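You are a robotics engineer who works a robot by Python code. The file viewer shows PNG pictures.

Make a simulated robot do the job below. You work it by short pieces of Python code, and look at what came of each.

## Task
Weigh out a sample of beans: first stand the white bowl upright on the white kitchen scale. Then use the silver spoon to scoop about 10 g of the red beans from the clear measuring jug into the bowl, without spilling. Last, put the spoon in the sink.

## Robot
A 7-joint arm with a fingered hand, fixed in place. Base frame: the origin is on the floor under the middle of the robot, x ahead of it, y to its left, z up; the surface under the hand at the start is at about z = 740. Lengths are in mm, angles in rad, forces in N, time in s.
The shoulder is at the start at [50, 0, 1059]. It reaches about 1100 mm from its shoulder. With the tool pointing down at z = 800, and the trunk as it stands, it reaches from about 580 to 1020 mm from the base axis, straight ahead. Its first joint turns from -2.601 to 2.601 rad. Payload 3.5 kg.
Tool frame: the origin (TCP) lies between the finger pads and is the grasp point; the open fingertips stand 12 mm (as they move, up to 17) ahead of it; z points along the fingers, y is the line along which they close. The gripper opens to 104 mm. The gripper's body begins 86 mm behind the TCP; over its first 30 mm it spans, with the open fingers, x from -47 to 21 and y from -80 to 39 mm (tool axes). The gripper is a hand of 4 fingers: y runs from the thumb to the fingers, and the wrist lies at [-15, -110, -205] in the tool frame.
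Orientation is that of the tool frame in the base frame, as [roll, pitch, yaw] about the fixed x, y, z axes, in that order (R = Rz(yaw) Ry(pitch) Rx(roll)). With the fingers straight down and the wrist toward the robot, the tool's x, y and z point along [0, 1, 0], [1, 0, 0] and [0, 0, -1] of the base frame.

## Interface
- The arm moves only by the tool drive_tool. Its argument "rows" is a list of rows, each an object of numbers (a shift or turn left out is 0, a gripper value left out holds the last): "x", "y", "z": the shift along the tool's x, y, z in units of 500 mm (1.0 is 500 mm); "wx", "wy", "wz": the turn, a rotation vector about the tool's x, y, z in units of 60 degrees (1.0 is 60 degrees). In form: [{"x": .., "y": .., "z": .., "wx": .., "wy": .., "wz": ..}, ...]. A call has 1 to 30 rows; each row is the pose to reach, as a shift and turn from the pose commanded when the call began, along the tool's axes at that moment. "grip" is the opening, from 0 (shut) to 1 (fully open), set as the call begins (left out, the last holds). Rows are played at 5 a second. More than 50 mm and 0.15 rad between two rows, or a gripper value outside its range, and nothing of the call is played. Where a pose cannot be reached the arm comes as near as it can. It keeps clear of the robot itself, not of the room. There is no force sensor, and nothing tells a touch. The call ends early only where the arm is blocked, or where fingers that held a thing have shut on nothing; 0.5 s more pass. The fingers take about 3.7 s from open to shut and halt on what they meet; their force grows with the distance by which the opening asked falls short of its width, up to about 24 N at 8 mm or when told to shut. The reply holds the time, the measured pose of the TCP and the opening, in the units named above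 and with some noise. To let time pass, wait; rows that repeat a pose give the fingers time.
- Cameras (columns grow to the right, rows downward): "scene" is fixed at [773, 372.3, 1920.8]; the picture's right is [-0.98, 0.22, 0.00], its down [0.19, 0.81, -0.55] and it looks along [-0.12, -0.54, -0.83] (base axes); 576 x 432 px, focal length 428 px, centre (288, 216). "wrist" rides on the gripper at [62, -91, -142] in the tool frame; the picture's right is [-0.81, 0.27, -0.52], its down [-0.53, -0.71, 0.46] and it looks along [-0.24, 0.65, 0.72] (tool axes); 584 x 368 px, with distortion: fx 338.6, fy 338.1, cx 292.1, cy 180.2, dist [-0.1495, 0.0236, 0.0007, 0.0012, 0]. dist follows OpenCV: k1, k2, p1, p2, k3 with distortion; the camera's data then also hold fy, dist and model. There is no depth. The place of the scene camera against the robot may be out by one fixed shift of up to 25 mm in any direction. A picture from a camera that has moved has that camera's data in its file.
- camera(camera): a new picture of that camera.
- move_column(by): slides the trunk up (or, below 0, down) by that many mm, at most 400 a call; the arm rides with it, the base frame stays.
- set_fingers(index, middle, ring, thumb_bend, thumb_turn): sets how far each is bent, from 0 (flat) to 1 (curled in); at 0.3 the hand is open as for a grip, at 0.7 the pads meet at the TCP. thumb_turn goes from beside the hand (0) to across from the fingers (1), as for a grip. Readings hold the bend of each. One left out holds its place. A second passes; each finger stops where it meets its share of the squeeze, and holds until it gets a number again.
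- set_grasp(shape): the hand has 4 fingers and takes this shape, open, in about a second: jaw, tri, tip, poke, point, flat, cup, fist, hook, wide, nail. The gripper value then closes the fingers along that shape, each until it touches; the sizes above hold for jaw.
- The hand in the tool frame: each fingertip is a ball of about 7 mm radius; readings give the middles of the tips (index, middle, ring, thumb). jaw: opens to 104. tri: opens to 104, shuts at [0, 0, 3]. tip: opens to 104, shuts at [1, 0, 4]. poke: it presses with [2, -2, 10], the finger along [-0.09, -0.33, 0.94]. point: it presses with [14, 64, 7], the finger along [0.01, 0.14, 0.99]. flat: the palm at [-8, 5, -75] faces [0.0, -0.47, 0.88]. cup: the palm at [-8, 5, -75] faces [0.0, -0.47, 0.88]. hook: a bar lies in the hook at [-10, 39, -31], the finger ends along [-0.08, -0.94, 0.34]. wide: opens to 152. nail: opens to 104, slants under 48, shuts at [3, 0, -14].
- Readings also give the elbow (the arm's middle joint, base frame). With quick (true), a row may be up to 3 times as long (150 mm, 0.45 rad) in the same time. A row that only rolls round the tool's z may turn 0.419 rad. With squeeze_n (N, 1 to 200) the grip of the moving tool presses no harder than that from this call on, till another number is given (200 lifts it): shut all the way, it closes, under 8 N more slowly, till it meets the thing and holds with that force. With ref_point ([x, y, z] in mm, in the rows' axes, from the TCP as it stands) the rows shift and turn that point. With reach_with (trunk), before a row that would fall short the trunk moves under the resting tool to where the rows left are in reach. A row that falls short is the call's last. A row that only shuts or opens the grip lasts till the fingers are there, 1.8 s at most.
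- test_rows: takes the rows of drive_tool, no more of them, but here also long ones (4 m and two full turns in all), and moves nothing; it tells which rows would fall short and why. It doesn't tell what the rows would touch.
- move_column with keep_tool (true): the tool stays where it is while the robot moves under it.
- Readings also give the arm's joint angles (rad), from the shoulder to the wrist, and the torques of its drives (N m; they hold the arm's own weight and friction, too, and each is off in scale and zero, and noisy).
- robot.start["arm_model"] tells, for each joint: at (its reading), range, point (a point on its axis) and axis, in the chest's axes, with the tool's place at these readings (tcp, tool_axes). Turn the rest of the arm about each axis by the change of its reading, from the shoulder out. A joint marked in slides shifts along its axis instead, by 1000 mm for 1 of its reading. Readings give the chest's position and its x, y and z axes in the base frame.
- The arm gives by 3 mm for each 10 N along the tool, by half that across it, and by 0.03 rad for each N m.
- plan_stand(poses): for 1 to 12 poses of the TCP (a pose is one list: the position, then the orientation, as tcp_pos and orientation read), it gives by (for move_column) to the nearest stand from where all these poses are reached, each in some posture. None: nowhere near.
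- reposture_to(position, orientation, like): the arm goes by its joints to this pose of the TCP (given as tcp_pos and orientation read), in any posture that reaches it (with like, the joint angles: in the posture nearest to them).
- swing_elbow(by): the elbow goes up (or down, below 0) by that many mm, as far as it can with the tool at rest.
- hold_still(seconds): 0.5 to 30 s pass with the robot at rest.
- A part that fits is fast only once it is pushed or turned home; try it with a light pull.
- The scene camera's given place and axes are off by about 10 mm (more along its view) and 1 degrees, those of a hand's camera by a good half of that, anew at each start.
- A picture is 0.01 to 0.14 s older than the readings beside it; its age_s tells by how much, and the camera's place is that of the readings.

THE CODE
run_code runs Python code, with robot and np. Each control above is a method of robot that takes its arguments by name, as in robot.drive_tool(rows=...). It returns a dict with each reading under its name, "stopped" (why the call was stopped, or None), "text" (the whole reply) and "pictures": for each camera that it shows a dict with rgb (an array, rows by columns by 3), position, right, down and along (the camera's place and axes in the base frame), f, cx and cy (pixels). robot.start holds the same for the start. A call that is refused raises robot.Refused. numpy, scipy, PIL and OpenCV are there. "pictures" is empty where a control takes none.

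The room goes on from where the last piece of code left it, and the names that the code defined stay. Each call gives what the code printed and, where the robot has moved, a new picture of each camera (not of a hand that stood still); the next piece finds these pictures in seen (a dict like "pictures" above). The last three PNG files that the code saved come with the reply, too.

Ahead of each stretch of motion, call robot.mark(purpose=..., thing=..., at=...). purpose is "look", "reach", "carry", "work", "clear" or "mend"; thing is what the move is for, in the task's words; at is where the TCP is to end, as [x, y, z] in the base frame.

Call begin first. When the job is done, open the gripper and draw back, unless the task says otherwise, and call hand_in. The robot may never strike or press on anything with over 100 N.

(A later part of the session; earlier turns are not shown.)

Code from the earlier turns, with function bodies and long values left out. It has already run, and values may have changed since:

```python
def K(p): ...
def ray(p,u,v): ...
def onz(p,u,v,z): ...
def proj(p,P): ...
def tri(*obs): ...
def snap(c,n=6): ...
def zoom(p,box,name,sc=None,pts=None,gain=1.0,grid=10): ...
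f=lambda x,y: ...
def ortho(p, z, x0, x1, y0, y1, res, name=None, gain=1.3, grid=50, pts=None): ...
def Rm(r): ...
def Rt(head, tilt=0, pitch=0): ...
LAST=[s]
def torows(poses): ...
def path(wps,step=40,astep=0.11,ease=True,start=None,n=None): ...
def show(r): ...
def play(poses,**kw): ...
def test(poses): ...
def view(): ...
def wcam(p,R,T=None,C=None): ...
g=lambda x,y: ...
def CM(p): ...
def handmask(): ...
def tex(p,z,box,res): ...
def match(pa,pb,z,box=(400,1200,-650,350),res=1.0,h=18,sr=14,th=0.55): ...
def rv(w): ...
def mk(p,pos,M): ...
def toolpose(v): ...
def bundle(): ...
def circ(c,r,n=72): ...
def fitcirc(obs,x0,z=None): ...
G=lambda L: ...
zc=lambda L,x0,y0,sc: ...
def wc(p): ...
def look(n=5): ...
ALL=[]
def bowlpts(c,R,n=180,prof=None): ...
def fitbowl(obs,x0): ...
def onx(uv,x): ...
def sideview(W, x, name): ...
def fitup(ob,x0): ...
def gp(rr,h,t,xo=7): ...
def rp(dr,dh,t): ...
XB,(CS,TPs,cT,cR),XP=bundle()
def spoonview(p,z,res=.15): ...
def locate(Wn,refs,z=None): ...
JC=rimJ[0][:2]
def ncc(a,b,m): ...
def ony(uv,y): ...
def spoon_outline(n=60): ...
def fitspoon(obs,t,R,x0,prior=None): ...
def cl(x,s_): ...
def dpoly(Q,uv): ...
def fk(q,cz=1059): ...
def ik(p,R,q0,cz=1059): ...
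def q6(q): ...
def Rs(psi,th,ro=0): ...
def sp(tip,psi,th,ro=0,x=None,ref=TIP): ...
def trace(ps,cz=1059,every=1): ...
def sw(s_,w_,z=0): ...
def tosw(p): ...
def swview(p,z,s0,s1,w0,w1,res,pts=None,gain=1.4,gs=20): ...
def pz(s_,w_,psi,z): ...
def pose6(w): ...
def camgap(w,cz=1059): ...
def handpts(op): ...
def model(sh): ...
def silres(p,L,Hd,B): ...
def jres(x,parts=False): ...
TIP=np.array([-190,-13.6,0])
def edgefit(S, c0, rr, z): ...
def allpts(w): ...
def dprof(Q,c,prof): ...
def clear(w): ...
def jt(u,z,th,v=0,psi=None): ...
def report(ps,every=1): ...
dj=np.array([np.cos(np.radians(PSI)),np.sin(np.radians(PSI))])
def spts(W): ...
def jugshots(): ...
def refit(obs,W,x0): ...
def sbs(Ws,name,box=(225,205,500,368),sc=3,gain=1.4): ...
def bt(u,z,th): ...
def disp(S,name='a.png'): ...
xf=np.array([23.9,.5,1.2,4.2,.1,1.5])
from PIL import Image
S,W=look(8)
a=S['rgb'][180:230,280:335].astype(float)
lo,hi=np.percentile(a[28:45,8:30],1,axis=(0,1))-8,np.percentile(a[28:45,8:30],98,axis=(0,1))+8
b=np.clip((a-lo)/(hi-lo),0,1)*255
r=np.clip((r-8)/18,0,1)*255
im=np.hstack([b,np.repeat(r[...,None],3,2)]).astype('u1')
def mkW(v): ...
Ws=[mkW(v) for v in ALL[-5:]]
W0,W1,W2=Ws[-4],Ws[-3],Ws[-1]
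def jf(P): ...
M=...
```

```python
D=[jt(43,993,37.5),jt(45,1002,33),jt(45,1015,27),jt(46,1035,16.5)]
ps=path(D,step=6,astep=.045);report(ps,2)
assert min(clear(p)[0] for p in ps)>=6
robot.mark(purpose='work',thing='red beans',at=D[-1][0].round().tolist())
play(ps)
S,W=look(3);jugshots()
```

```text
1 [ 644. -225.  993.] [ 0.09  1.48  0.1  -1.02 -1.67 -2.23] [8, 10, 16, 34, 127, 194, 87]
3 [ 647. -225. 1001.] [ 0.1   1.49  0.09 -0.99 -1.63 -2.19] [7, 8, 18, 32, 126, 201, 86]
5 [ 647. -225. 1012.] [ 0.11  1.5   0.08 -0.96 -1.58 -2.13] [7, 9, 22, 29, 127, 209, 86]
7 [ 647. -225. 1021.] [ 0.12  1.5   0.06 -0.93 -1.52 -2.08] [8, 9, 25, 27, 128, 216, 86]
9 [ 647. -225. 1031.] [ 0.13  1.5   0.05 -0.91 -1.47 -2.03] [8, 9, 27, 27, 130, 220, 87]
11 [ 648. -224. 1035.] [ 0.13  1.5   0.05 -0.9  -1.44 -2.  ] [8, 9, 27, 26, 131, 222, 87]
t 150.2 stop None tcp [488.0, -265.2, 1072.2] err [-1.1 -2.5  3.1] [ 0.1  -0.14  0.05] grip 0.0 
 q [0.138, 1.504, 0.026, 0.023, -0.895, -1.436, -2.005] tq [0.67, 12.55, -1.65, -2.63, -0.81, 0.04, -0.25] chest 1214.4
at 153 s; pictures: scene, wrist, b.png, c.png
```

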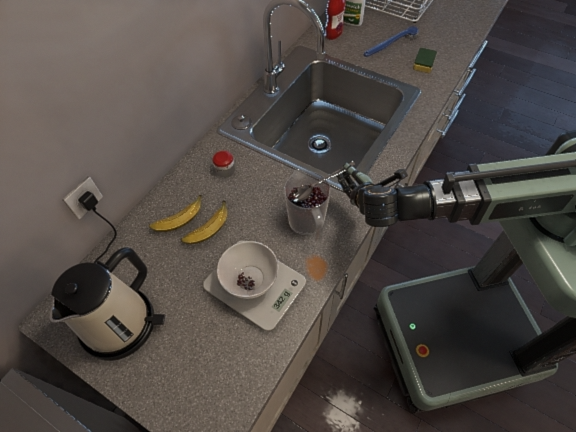

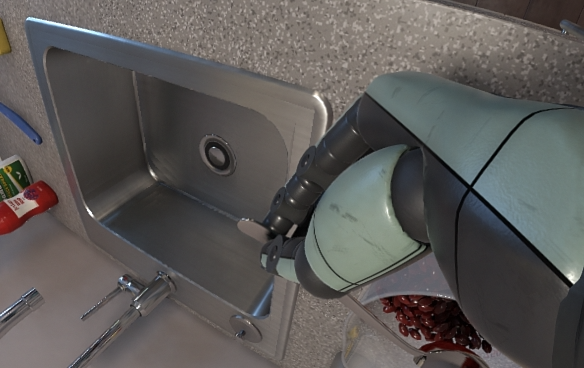

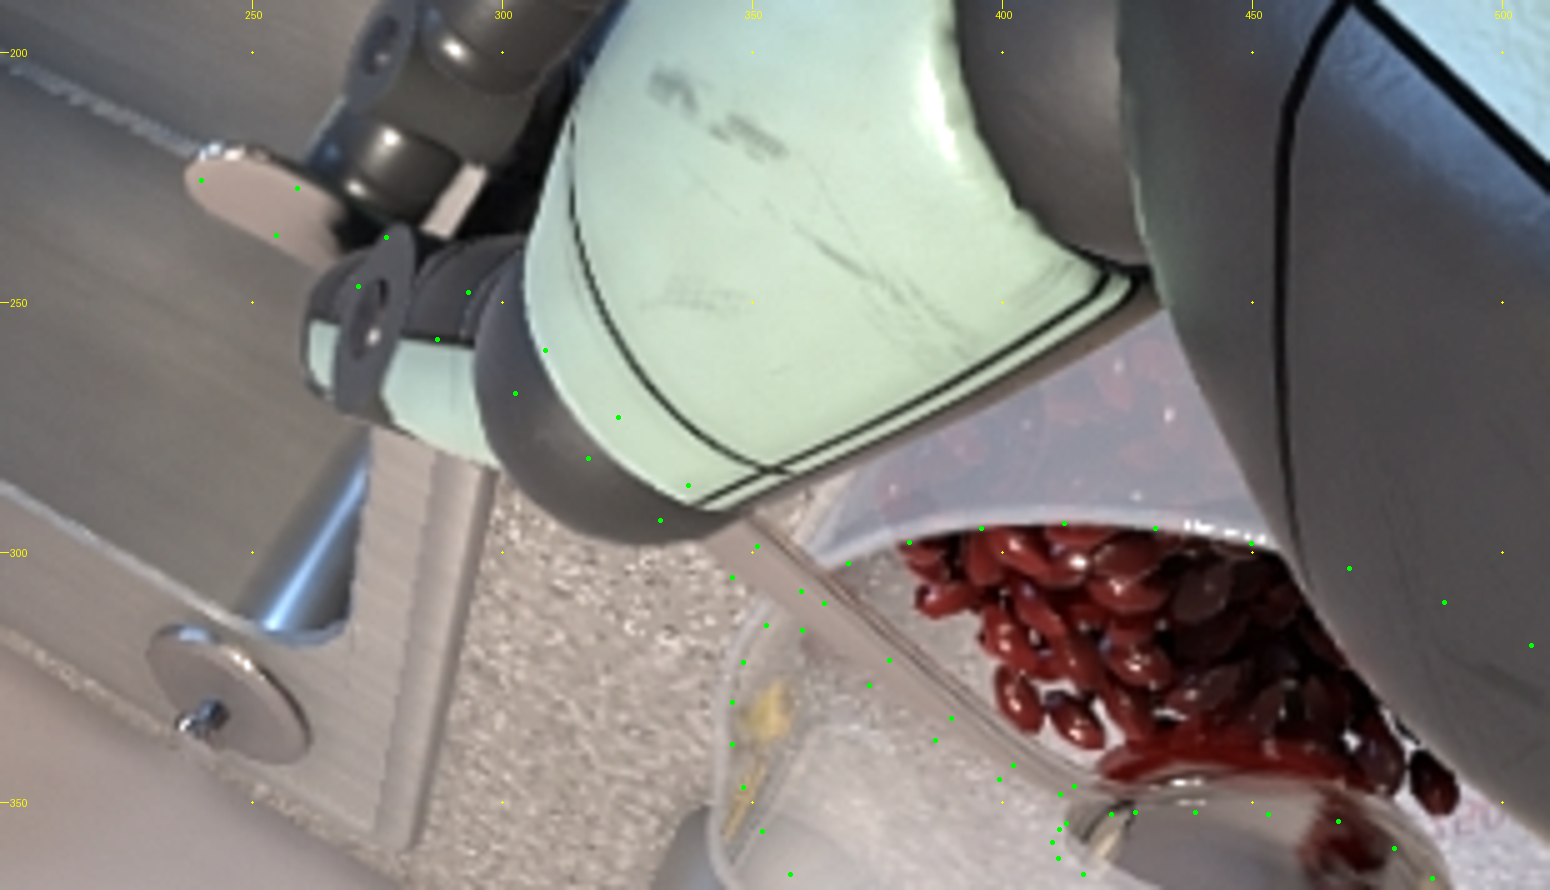

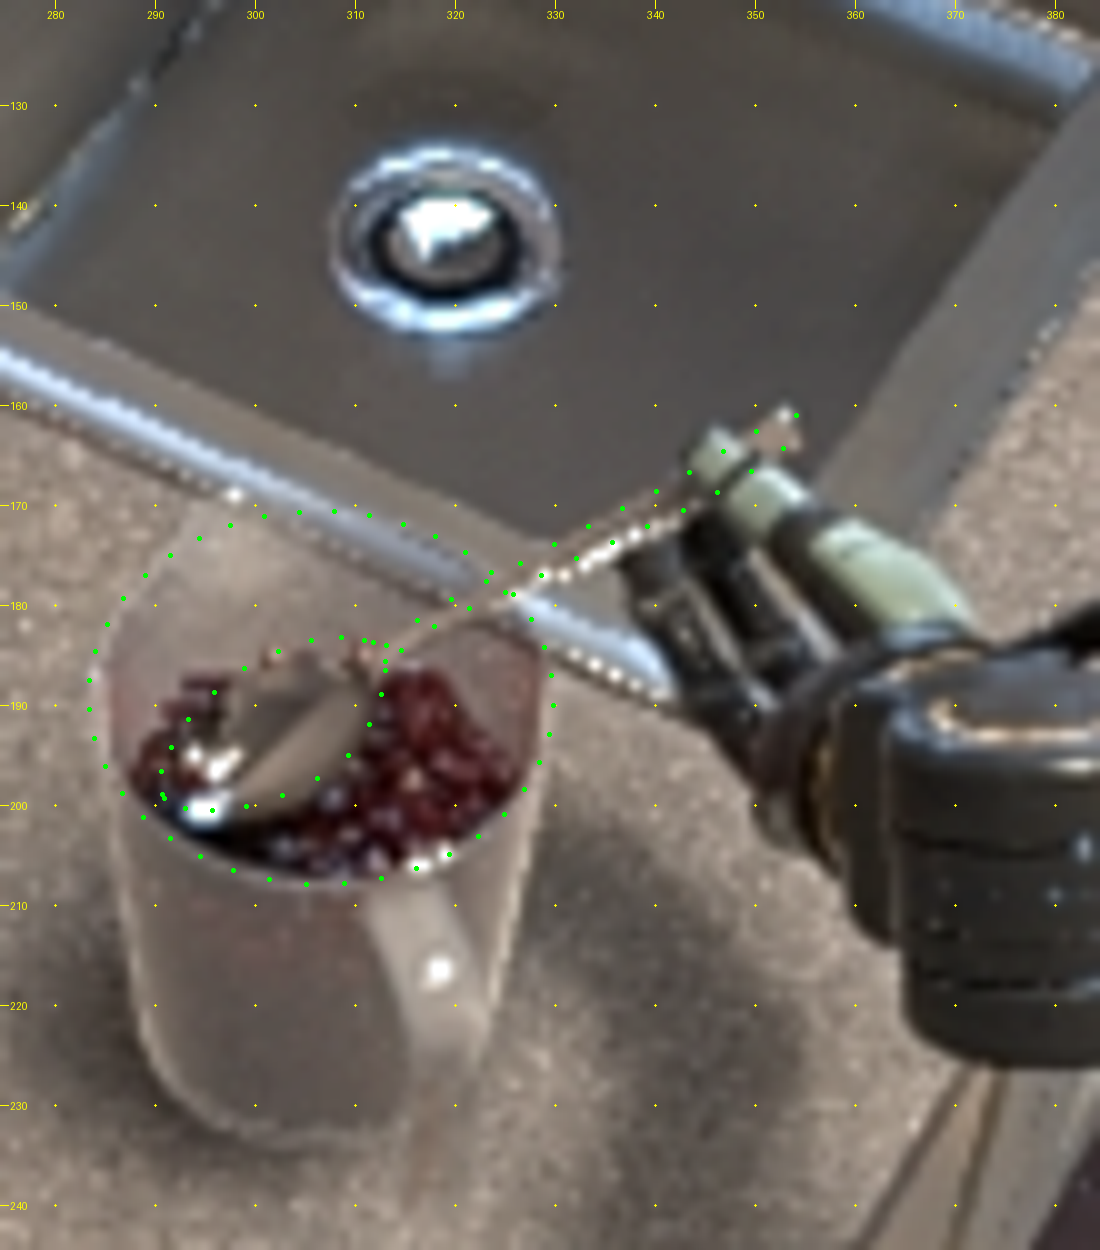

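```python
S,W=look(8)
a=np.clip(S['rgb'][176:212,282:322].astype(float)*1.5,0,255).astype('u1')
Image.fromarray(a).resize((1000,900),Image.LANCZOS).save('a.png')
zoom(W,(370,280,530,368),'b.png',sc=9,gain=1.8,grid=10);W3=W
```

```text
at 164 s; pictures: a.png, b.png
```

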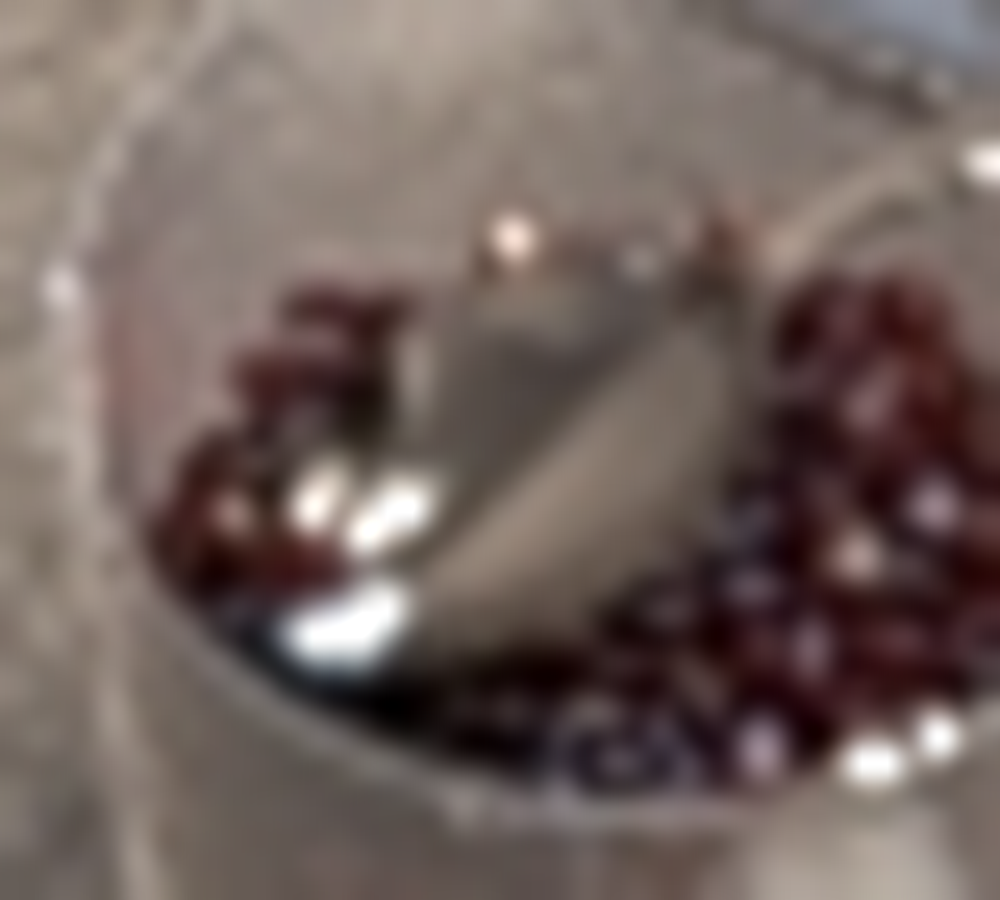

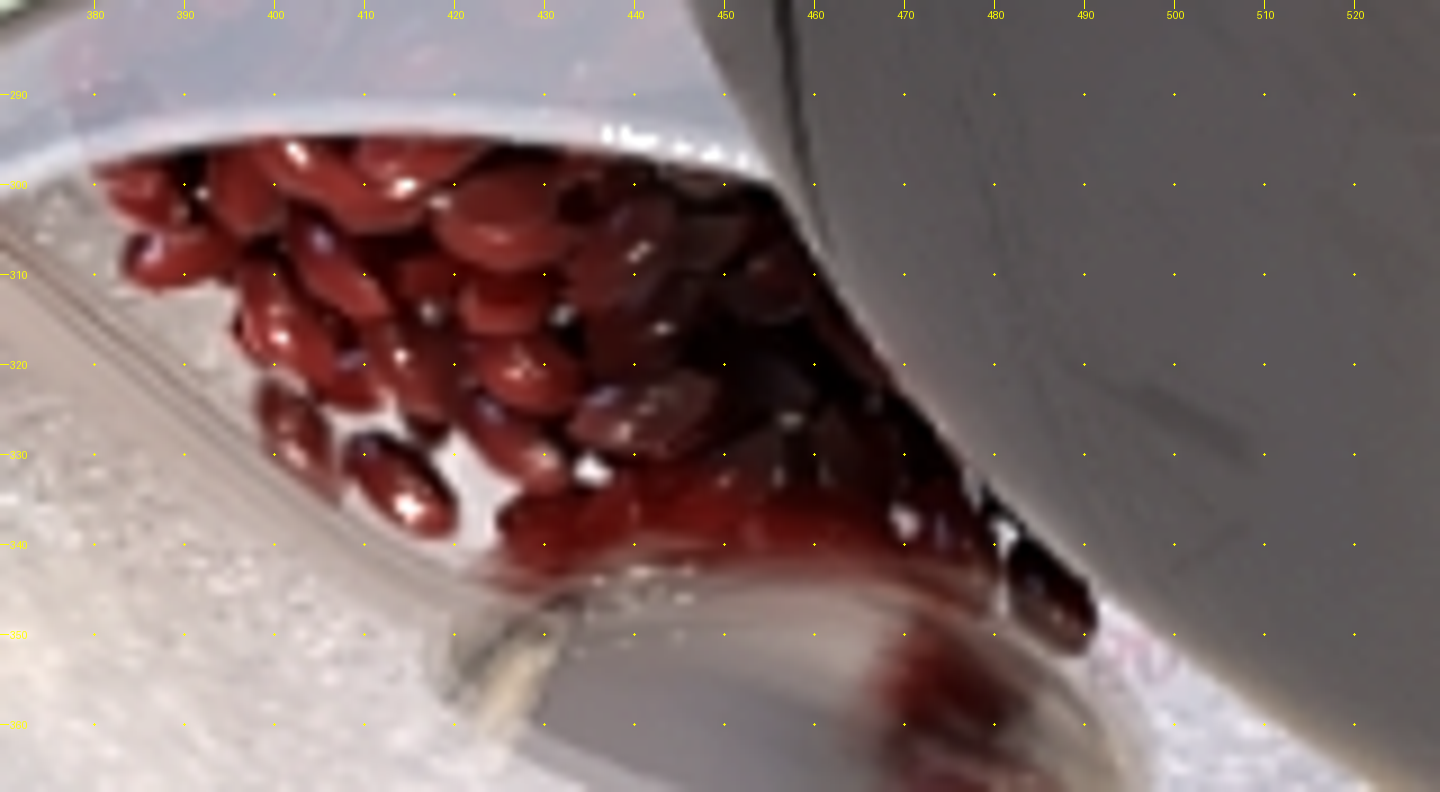

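```python
ims=[];ss=[]
for i in range(3):
    S,W=look(1)
    ims.append(np.clip(W['rgb'][205:368,225:520]*1.6,0,255).astype('u1'))
    ss.append(np.clip(S['rgb'][176:212,282:322].astype(float)*1.5,0,255).astype('u1'))
im=np.vstack(ims);Image.fromarray(im).resize((im.shape[1]*3,im.shape[0]*3),Image.BICUBIC).save('b.png')
im=np.hstack(ss);Image.fromarray(im).resize((im.shape[1]*13,im.shape[0]*13),Image.BICUBIC).save('a.png')
print(LAST[0]['text'])
```

```text
time_s: 150.2
tcp_pos: [488.0, -265.2, 1072.2]
orientation: [-1.644, -0.313, -2.892]
grip_width: 0.0
shape: jaw
bend: [0.7, 0.71, 0.71, 0.69, 1.0]
fingertips: [[7.5, 5.2, 4.2], [-9.8, 3.8, 3.9], [-28.4, 0.1, 1.2], [1.2, -6.8, 1.9]]
joint angles: [0.138, 1.504, 0.026, 0.023, -0.895, -1.436, -2.005]
joint torques: [0.67, 12.55, -1.65, -2.63, -0.81, 0.04, -0.25]
elbow: [391.7, -50.6, 1192.8]
joints allow a turn about the tool's z of: [0.349, -1.396]
trunk travel left (down, up): [-699.0, 11.0]
chest position: [-1.2, 1.4, 1214.4]
chest axes: [[1.0, 0.0, 0.0005], [0.0, 1.0, -0.0003], [-0.0005, 0.0003, 1.0]]
at 170 s; pictures: b.png, a.png
```

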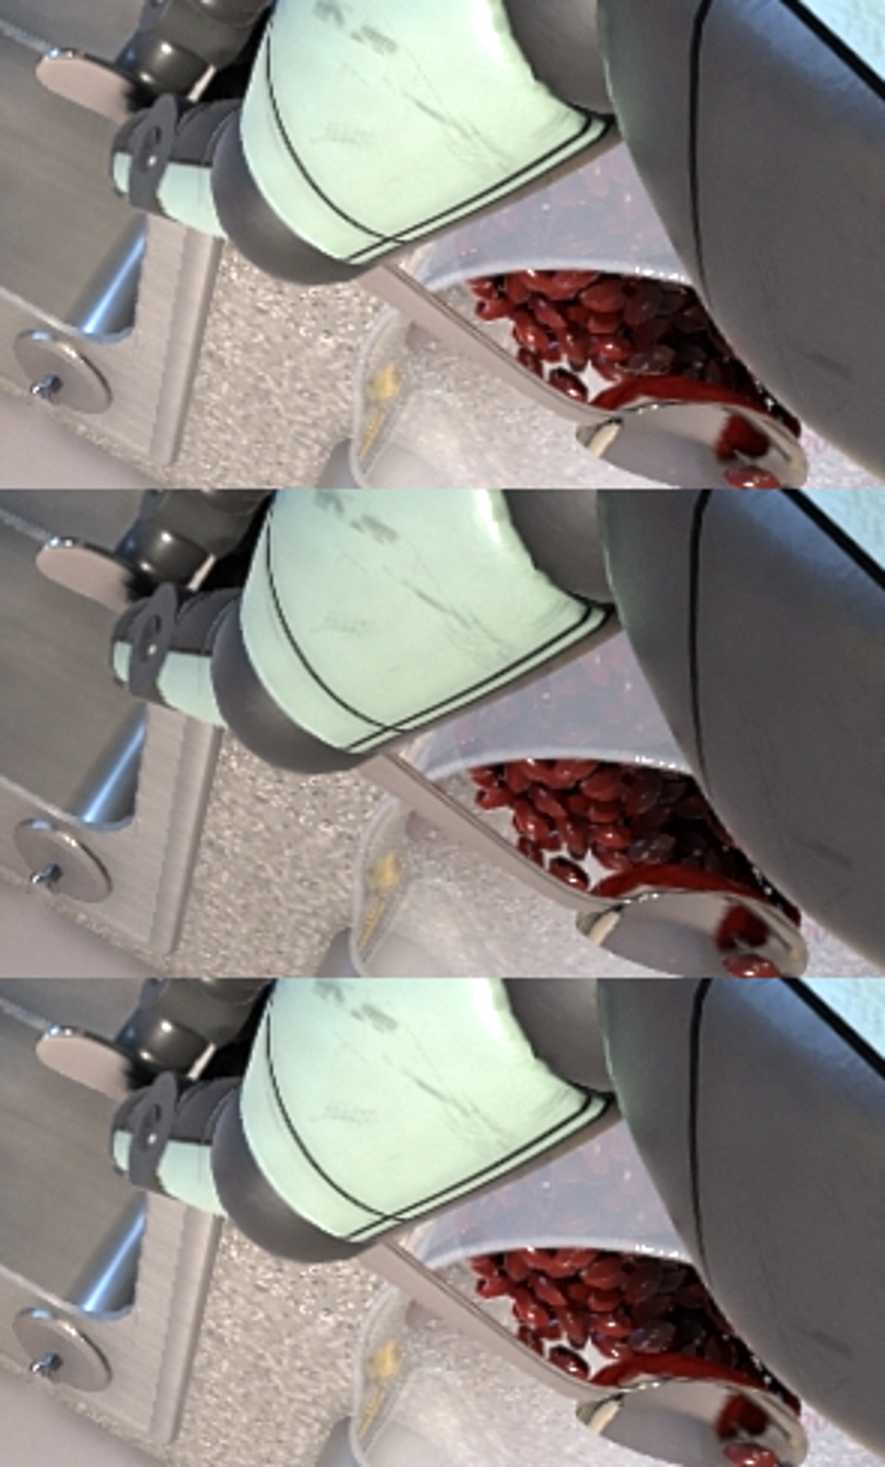

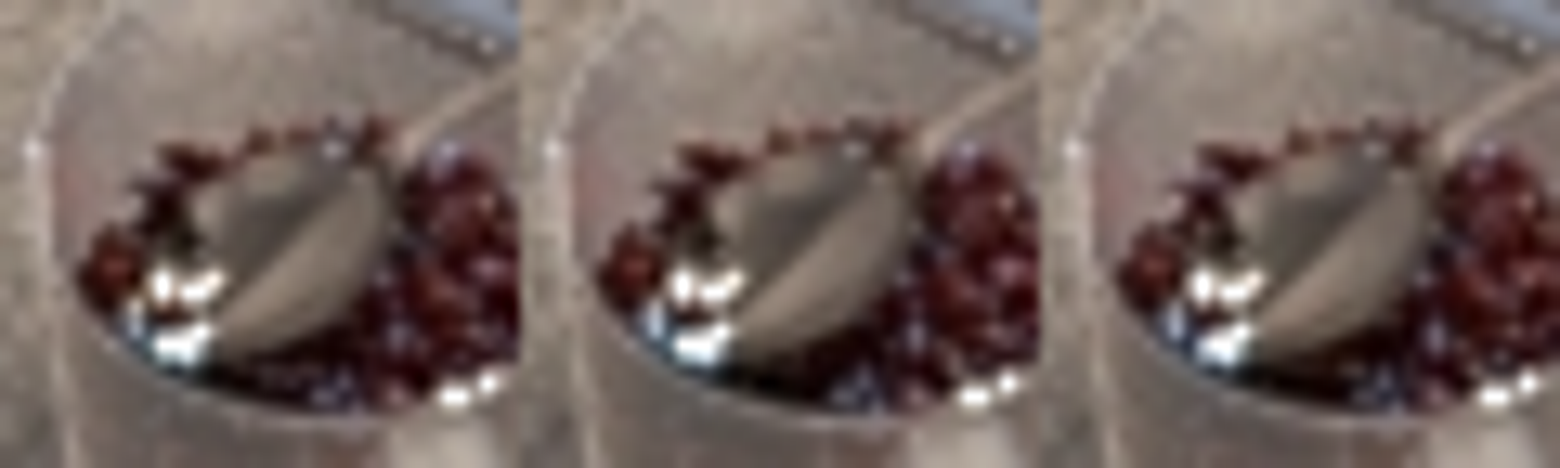

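```python
def tipof(w): return w[1]@(rv(xf[3:])@TIP+xf[:3])+w[0]
def thof(w):
    X=-(w[1]@rv(xf[3:]))[:,0];return np.degrees(np.arcsin(-X[2]))
for k,v in list(globals().items()):
    if isinstance(v,list) and 0<len(v)<12:
        try:
            T=[(*jf(tipof(w)),round(thof(w))) for w in v]
            if any(abs(t[0])<60 and abs(t[1])<30 and t[2]<1060 for t in T): print(k,np.array(T).round().tolist())
        except Exception as e: pass
for v in ALL[-14:]:
    w=toolpose(v);print(v[0]['time_s'],jf(tipof(w)),round(thof(w)))
S,W=look(2);jugshots()
```

```text
ws [[-4.0, -0.0, 1082.0, 48.0], [7.0, -10.0, 1017.0, 58.0], [-4.0, -0.0, 992.0, 53.0], [-35.0, 30.0, 1008.0, 28.0], [-30.0, 26.0, 1088.0, -2.0], [195.0, 122.0, 1033.0, -2.0], [214.0, 103.0, 962.0, 63.0]]
sc [[-7.0, 1.0, 1017.0, 56.0], [7.0, 1.0, 996.0, 53.0], [24.0, 1.0, 988.0, 46.0], [39.0, 1.0, 991.0, 39.0], [45.0, 1.0, 1003.0, 32.0], [46.0, 1.0, 1018.0, 25.0], [47.0, 1.0, 1038.0, 15.0], [46.0, 1.0, 1064.0, 3.0], [48.0, 1.0, 1083.0, -3.0]]
D [[43.0, 0.0, 993.0, 37.0], [45.0, 0.0, 1002.0, 33.0], [45.0, 0.0, 1015.0, 27.0], [46.0, 0.0, 1035.0, 16.0]]
112.6 [  45.7   -2.3 1117.2] -9
120.3 [228.  104.1 961.3] 42
122.9 [216.9 100.7 962.7] 73
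125.9 [  66.6   26.1 1088. ] 52
128.0 [   4.5   -0.1 1030.2] 46
128.0 [   4.5   -0.1 1030.2] 46
130.2 [  26.1   -0.6 1004.3] 39
132.8 [ 35.7  -1.3 998.6] 38
132.8 [ 35.7  -1.4 998.5] 38
150.2 [  43.6   -1.5 1037.2] 16
150.2 [  43.6   -1.5 1037.2] 16
150.2 [  43.6   -1.5 1037.2] 16
150.2 [  43.6   -1.5 1037.2] 16
150.2 [  43.7   -1.5 1037.2] 16
at 175 s; pictures: b.png, c.png
```

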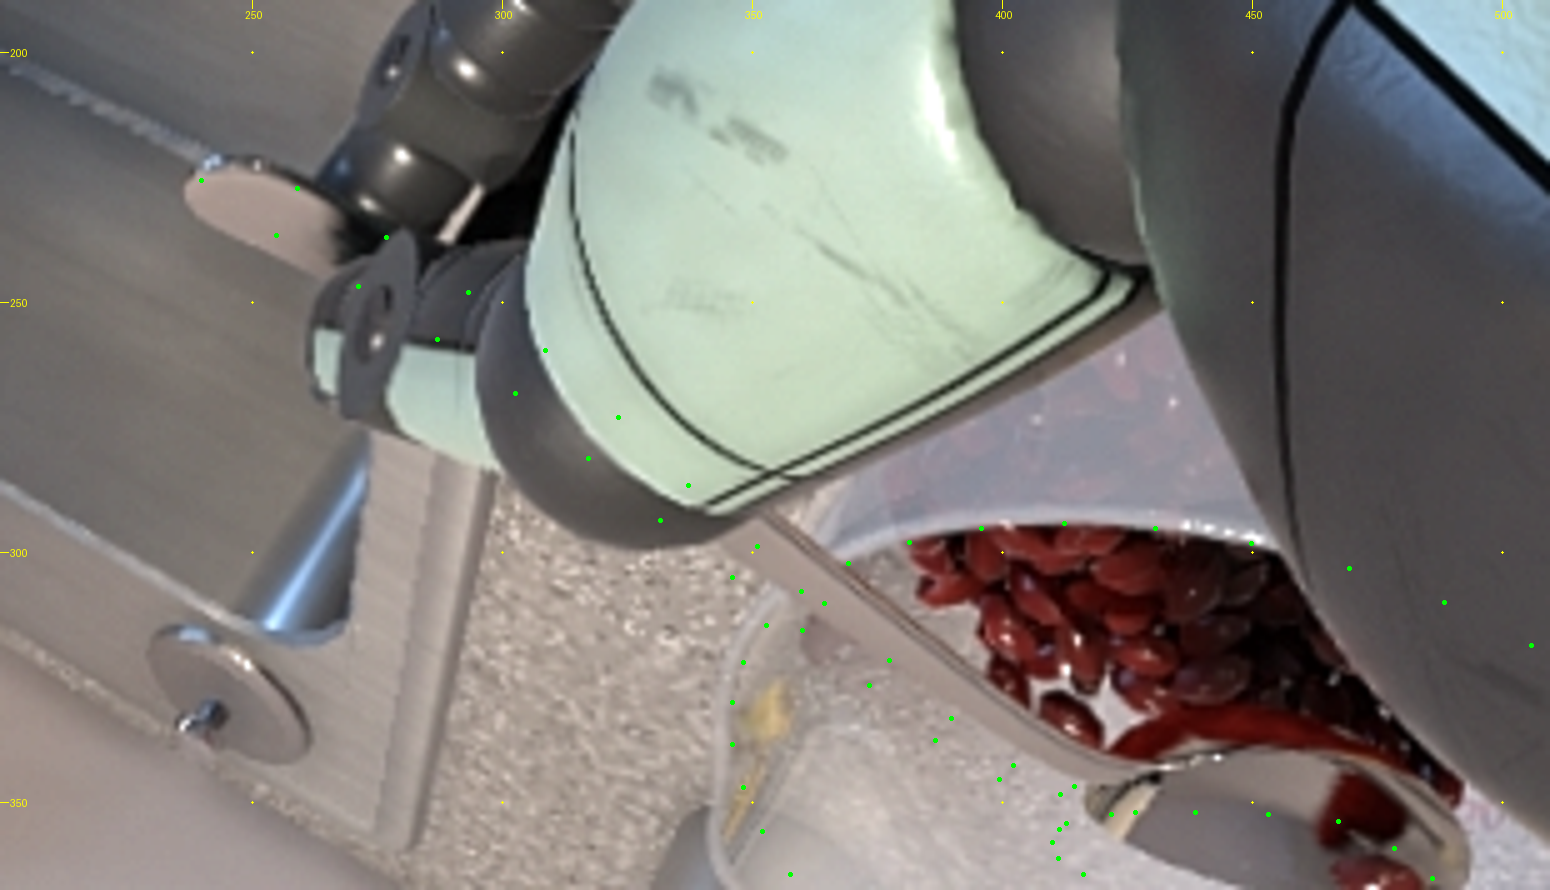

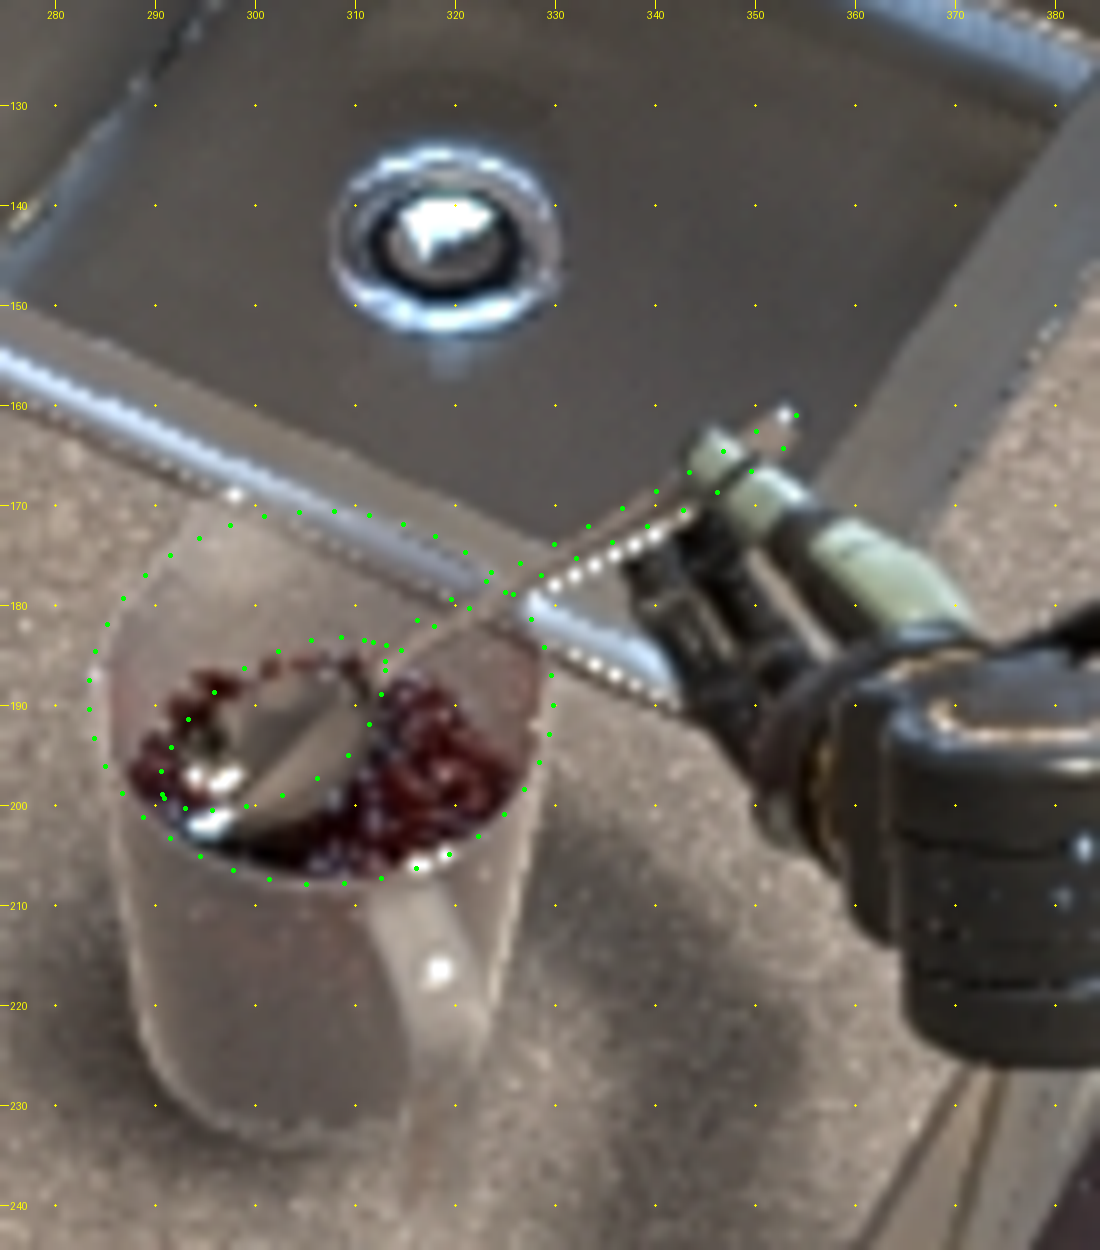

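```python
D=[jt(36,1028,30),jt(24,1014,42),jt(23,1002,44),jt(31,992,42),jt(42,990,38.5),jt(45,1002,33),jt(45,1015,27),jt(46,1035,16.5)]
ps=path(D,step=9,astep=.06);report(ps,3)
print(np.array([clear(p) for p in ps]).min(0),len(ps))
assert min(clear(p)[0] for p in ps)>=6 and len(ps)<=30
robot.mark(purpose='work',thing='red beans',at=D[-1][0].round().tolist())
play(ps)
S,W=look(1);jugshots()
```

```text
1 [ 646. -225. 1034.] [ 0.13  1.51  0.05 -0.91 -1.49 -2.05] [13, 11, 29, 26, 133, 224, 87]
4 [ 638. -227. 1028.] [ 0.11  1.54  0.07 -0.97 -1.61 -2.19] [23, 18, 37, 26, 138, 224, 87]
7 [ 628. -229. 1018.] [ 0.1   1.54  0.09 -1.04 -1.71 -2.32] [26, 28, 44, 27, 144, 219, 88]
10 [ 632. -228.  993.] [ 0.09  1.49  0.1  -1.05 -1.71 -2.3 ] [10, 23, 26, 34, 138, 196, 88]
13 [ 647. -225. 1001.] [ 0.1   1.49  0.09 -0.99 -1.63 -2.19] [7, 8, 17, 32, 126, 200, 86]
16 [ 647. -225. 1022.] [ 0.12  1.5   0.06 -0.93 -1.52 -2.08] [8, 9, 25, 27, 128, 216, 86]
19 [ 648. -224. 1035.] [ 0.13  1.5   0.05 -0.9  -1.44 -2.  ] [8, 9, 27, 26, 131, 222, 87]
[  7   8  15  26 126 191  86] 20
t 180.2 stop None tcp [487.5, -265.2, 1072.1] err [-1.6 -2.5  3. ] [ 0.01  0.15 -0.1 ] grip 0.0 
 q [0.138, 1.504, 0.026, 0.023, -0.897, -1.442, -2.002] tq [0.66, 12.44, -1.62, -2.53, -0.68, 0.04, -0.23] chest 1214.4
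at 181 s; pictures: scene, wrist, b.png, c.png
```

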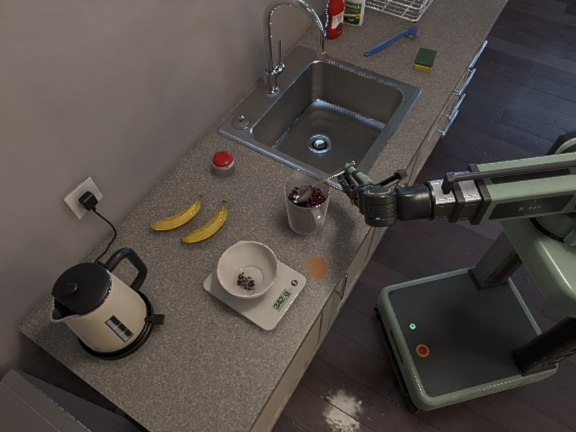

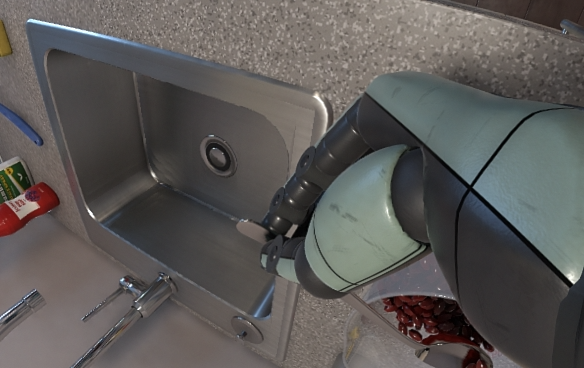

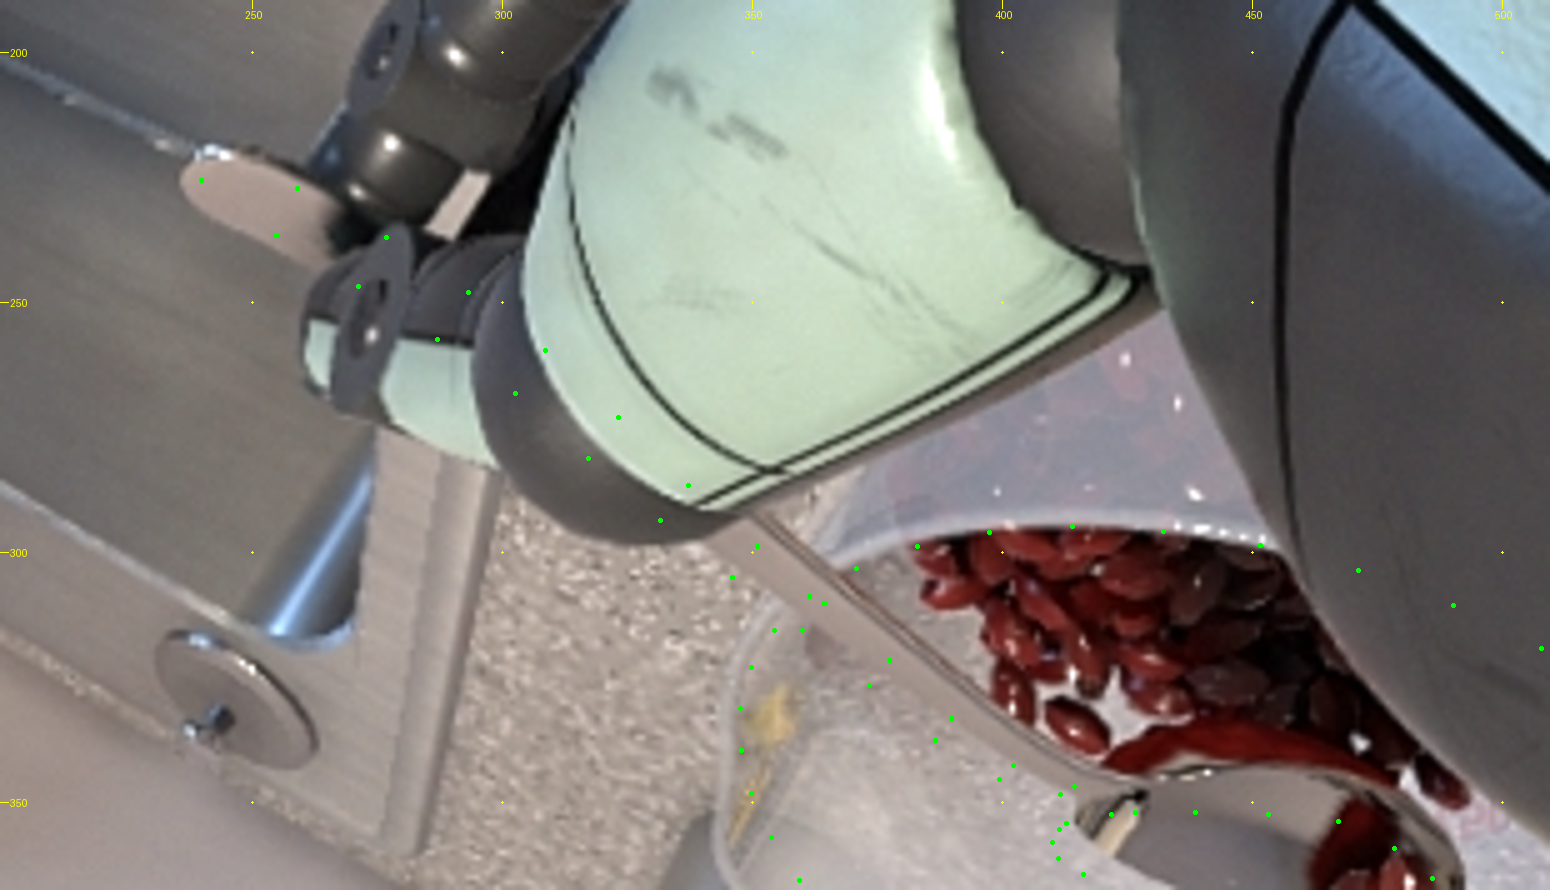

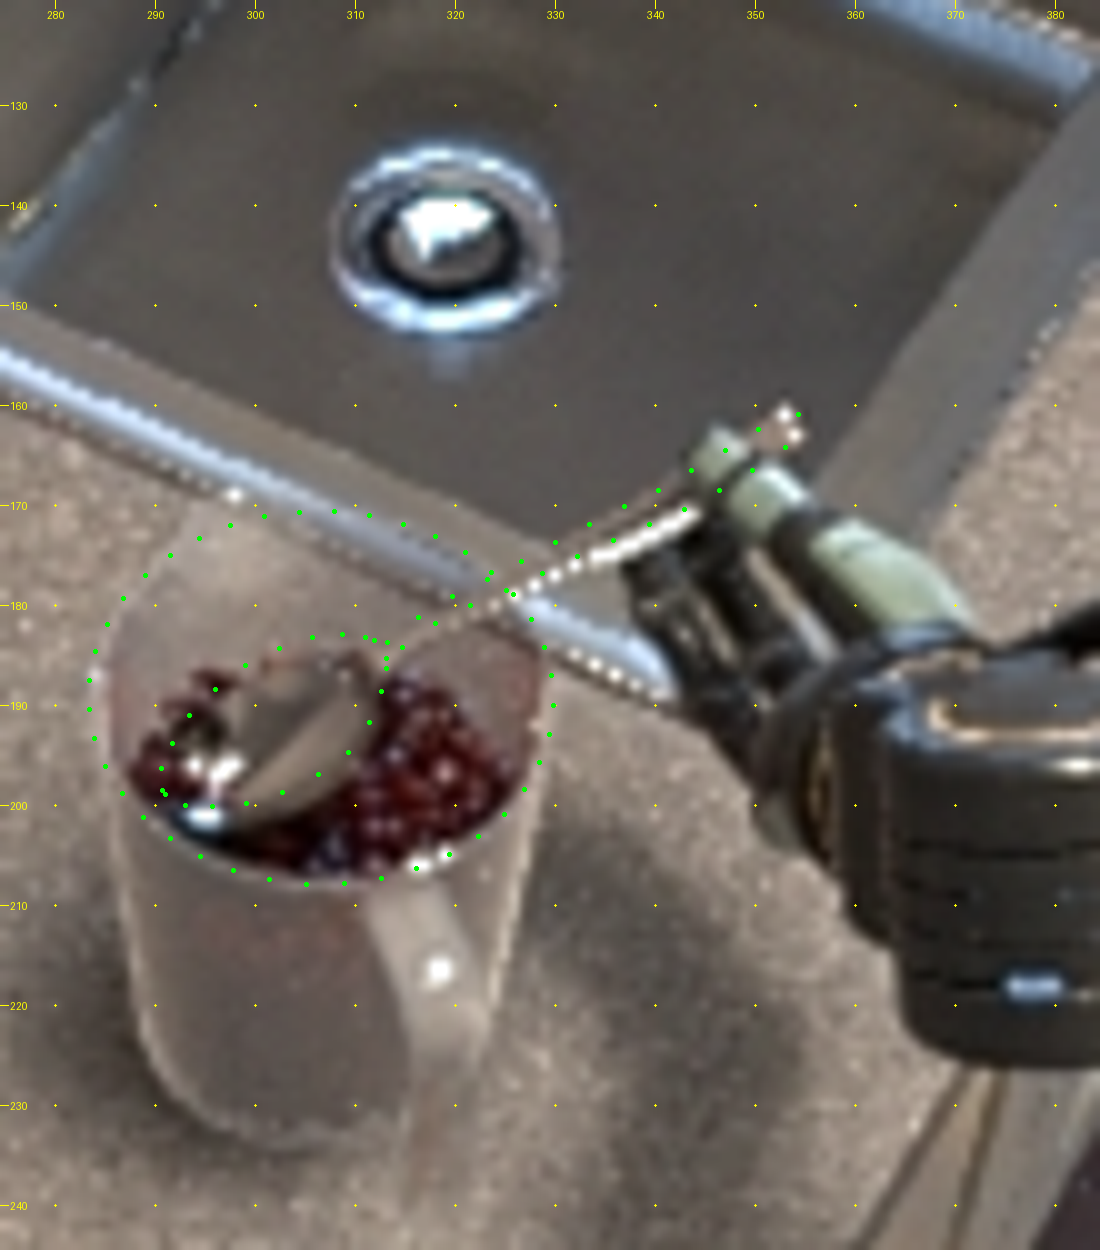

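```python
D=[jt(46,1060,4),jt(47,1079,-2),jt(48,1112,-7,0,8)]
ps=path(D,step=10,astep=.05)
print(np.array([clear(p) for p in ps]).min(0),len(ps))
robot.mark(purpose='carry',thing='red beans',at=D[-1][0].round().tolist())
play(ps)
S,W=look(2)
a=np.clip(S['rgb'][160:205,280:330].astype(float)*1.5,0,255).astype('u1')
Image.fromarray(a).resize((1000,900),Image.BICUBIC).save('a.png')
zoom(W,(370,280,530,368),'b.png',sc=9,gain=1.8,grid=10)
```

```text
[  6   9  25  26 131 213  85] 12
t 184.8 stop None tcp [488.1, -246.4, 1079.9] err [ 0.2 -0.9  1.7] [0.11 0.04 0.06] grip 0.0 
 q [0.124, 1.546, 0.01, 0.007, -0.831, -1.29, -1.662] tq [0.1, 12.67, -0.14, -1.7, -0.77, 0.08, -0.24] chest 1214.4
at 187 s; pictures: scene, wrist, a.png, b.png
```

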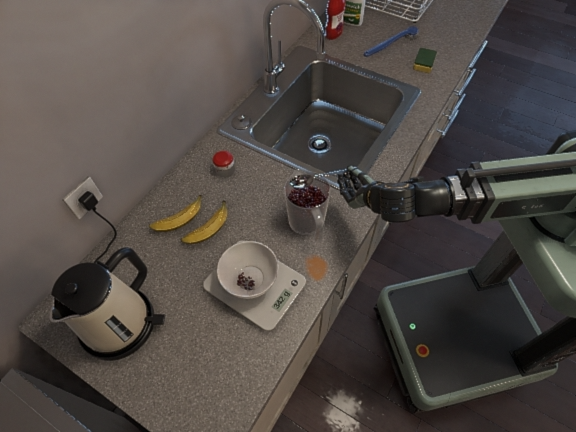

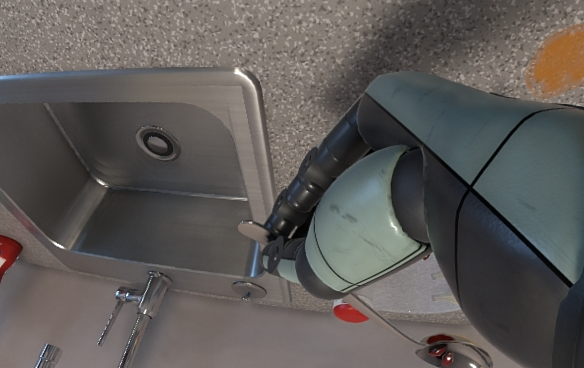

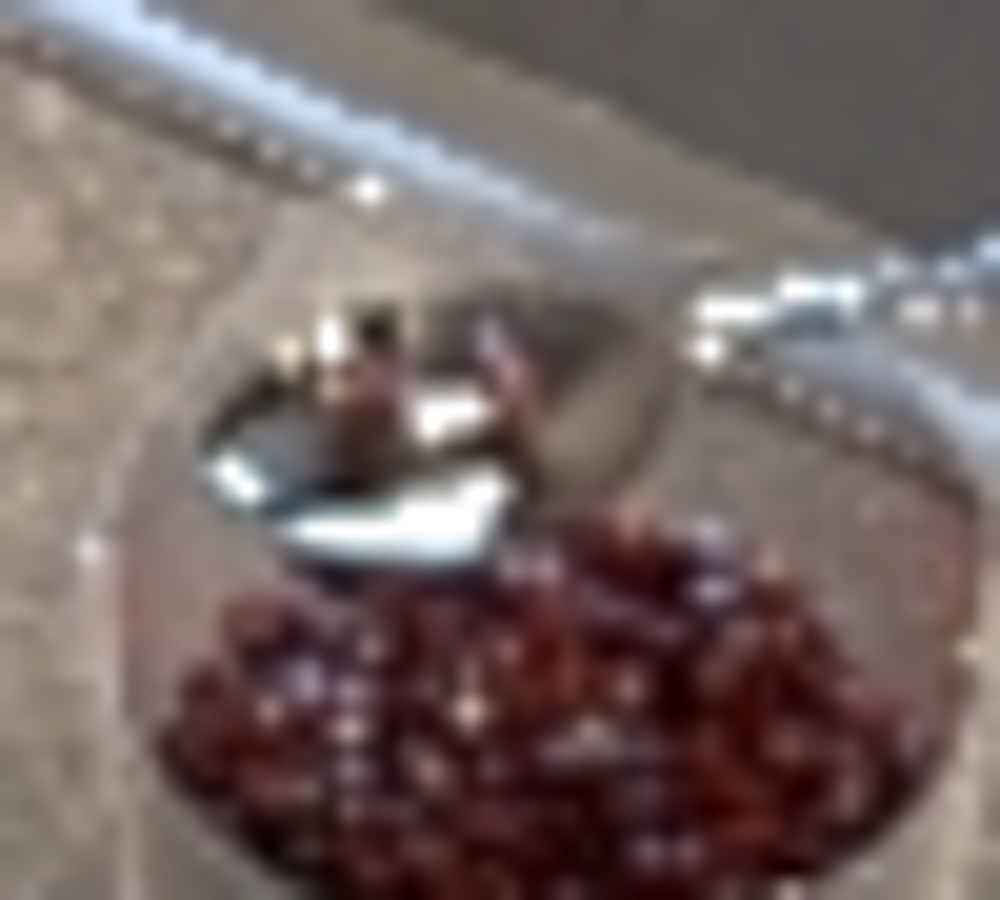

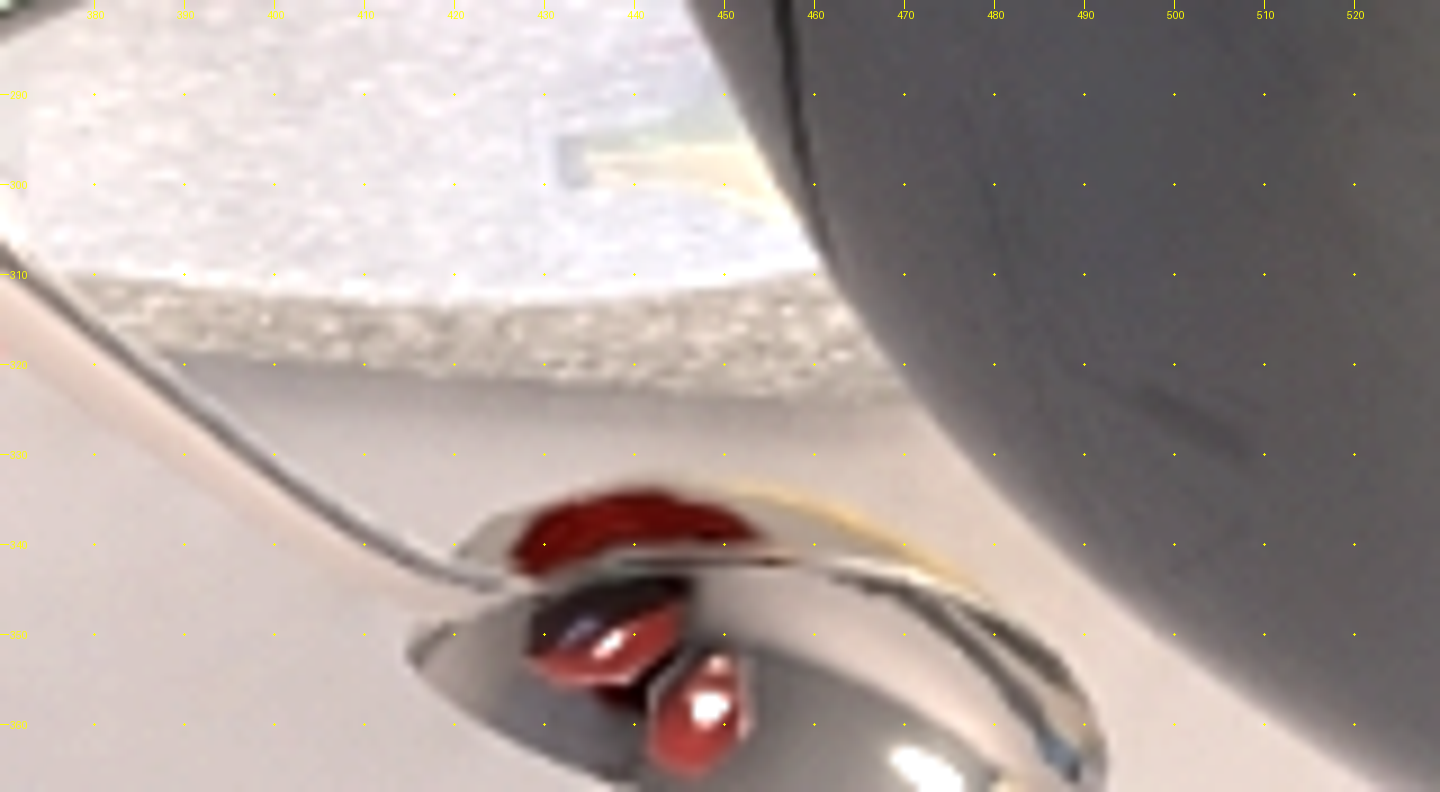

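```python
W4=W;S4=S
C2=[sp([678,-200,1132],12,-6,0,xf,TIP),sp([745,-130,1128],22,-4,0,xf,TIP),bt(20,1082,2),bt(24,1022,9),bt(22,979,19)]
P2=[bt(15,967,32),bt(9,961,44),bt(3,960,58),bt(0,962,66)]
ps=path(C2,step=18,astep=.055);ps2=path(P2,step=18,astep=.08,start=list(C2[-1]))
print(np.array([clear(p) for p in ps]).min(0),len(ps));print(np.array([clear(p) for p in ps2]).min(0),len(ps2))
x_=xf.copy();xf=np.array([23.9,.5,1.2,4.2,.1,4.5]);m1=np.array([clear(p) for p in ps+ps2]).min(0);print(m1,tipof(ps2[-1]))
xf=np.array([23.9,.5,1.2,4.2,.1,-1.5]);m2=np.array([clear(p) for p in ps+ps2]).min(0);print(m2,tipof(ps2[-1]));xf=x_
assert min(m1.min(),m2.min())>=4
robot.mark(purpose='carry',thing='red beans',at=C2[-1][0].round().tolist())
play(ps)
robot.mark(purpose='work',thing='red beans',at=P2[-1][0].round().tolist())
play(ps2)
S,W=look(2);disp(S)
```

```text
[24 54 26 18 14 37 85] 19
[ 30 145  35  30  14  37  87] 13
[24 62 26 18 18 37 85] [797.321 -79.754 966.921]
[24 45 26 18  9 37 85] [781.462 -87.36  957.54 ]
t 191.8 stop None tcp [666.5, -148.0, 1021.0] err [ 0.7 -0.1  0.8] [ 0.14 -0.23  0.14] grip 0.0 
 q [-0.089, 1.431, 0.093, 0.089, -0.916, -1.398, -1.986] tq [0.18, 16.44, -4.1, -4.47, -0.83, -0.19, -0.3] chest 1214.4
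t 195.1 stop None tcp [718.6, -122.1, 1109.4] err [ 0.3 -2.1  1.2] [ 0.02 -0.04 -0.  ] grip 0.0 
 q [-0.157, 1.47, 0.15, 0.147, -1.264, -1.878, -2.648] tq [0.03, 19.33, -2.71, -3.57, -0.95, -0.29, -0.24] chest 1214.4
at 197 s; pictures: scene, wrist, a.png
```

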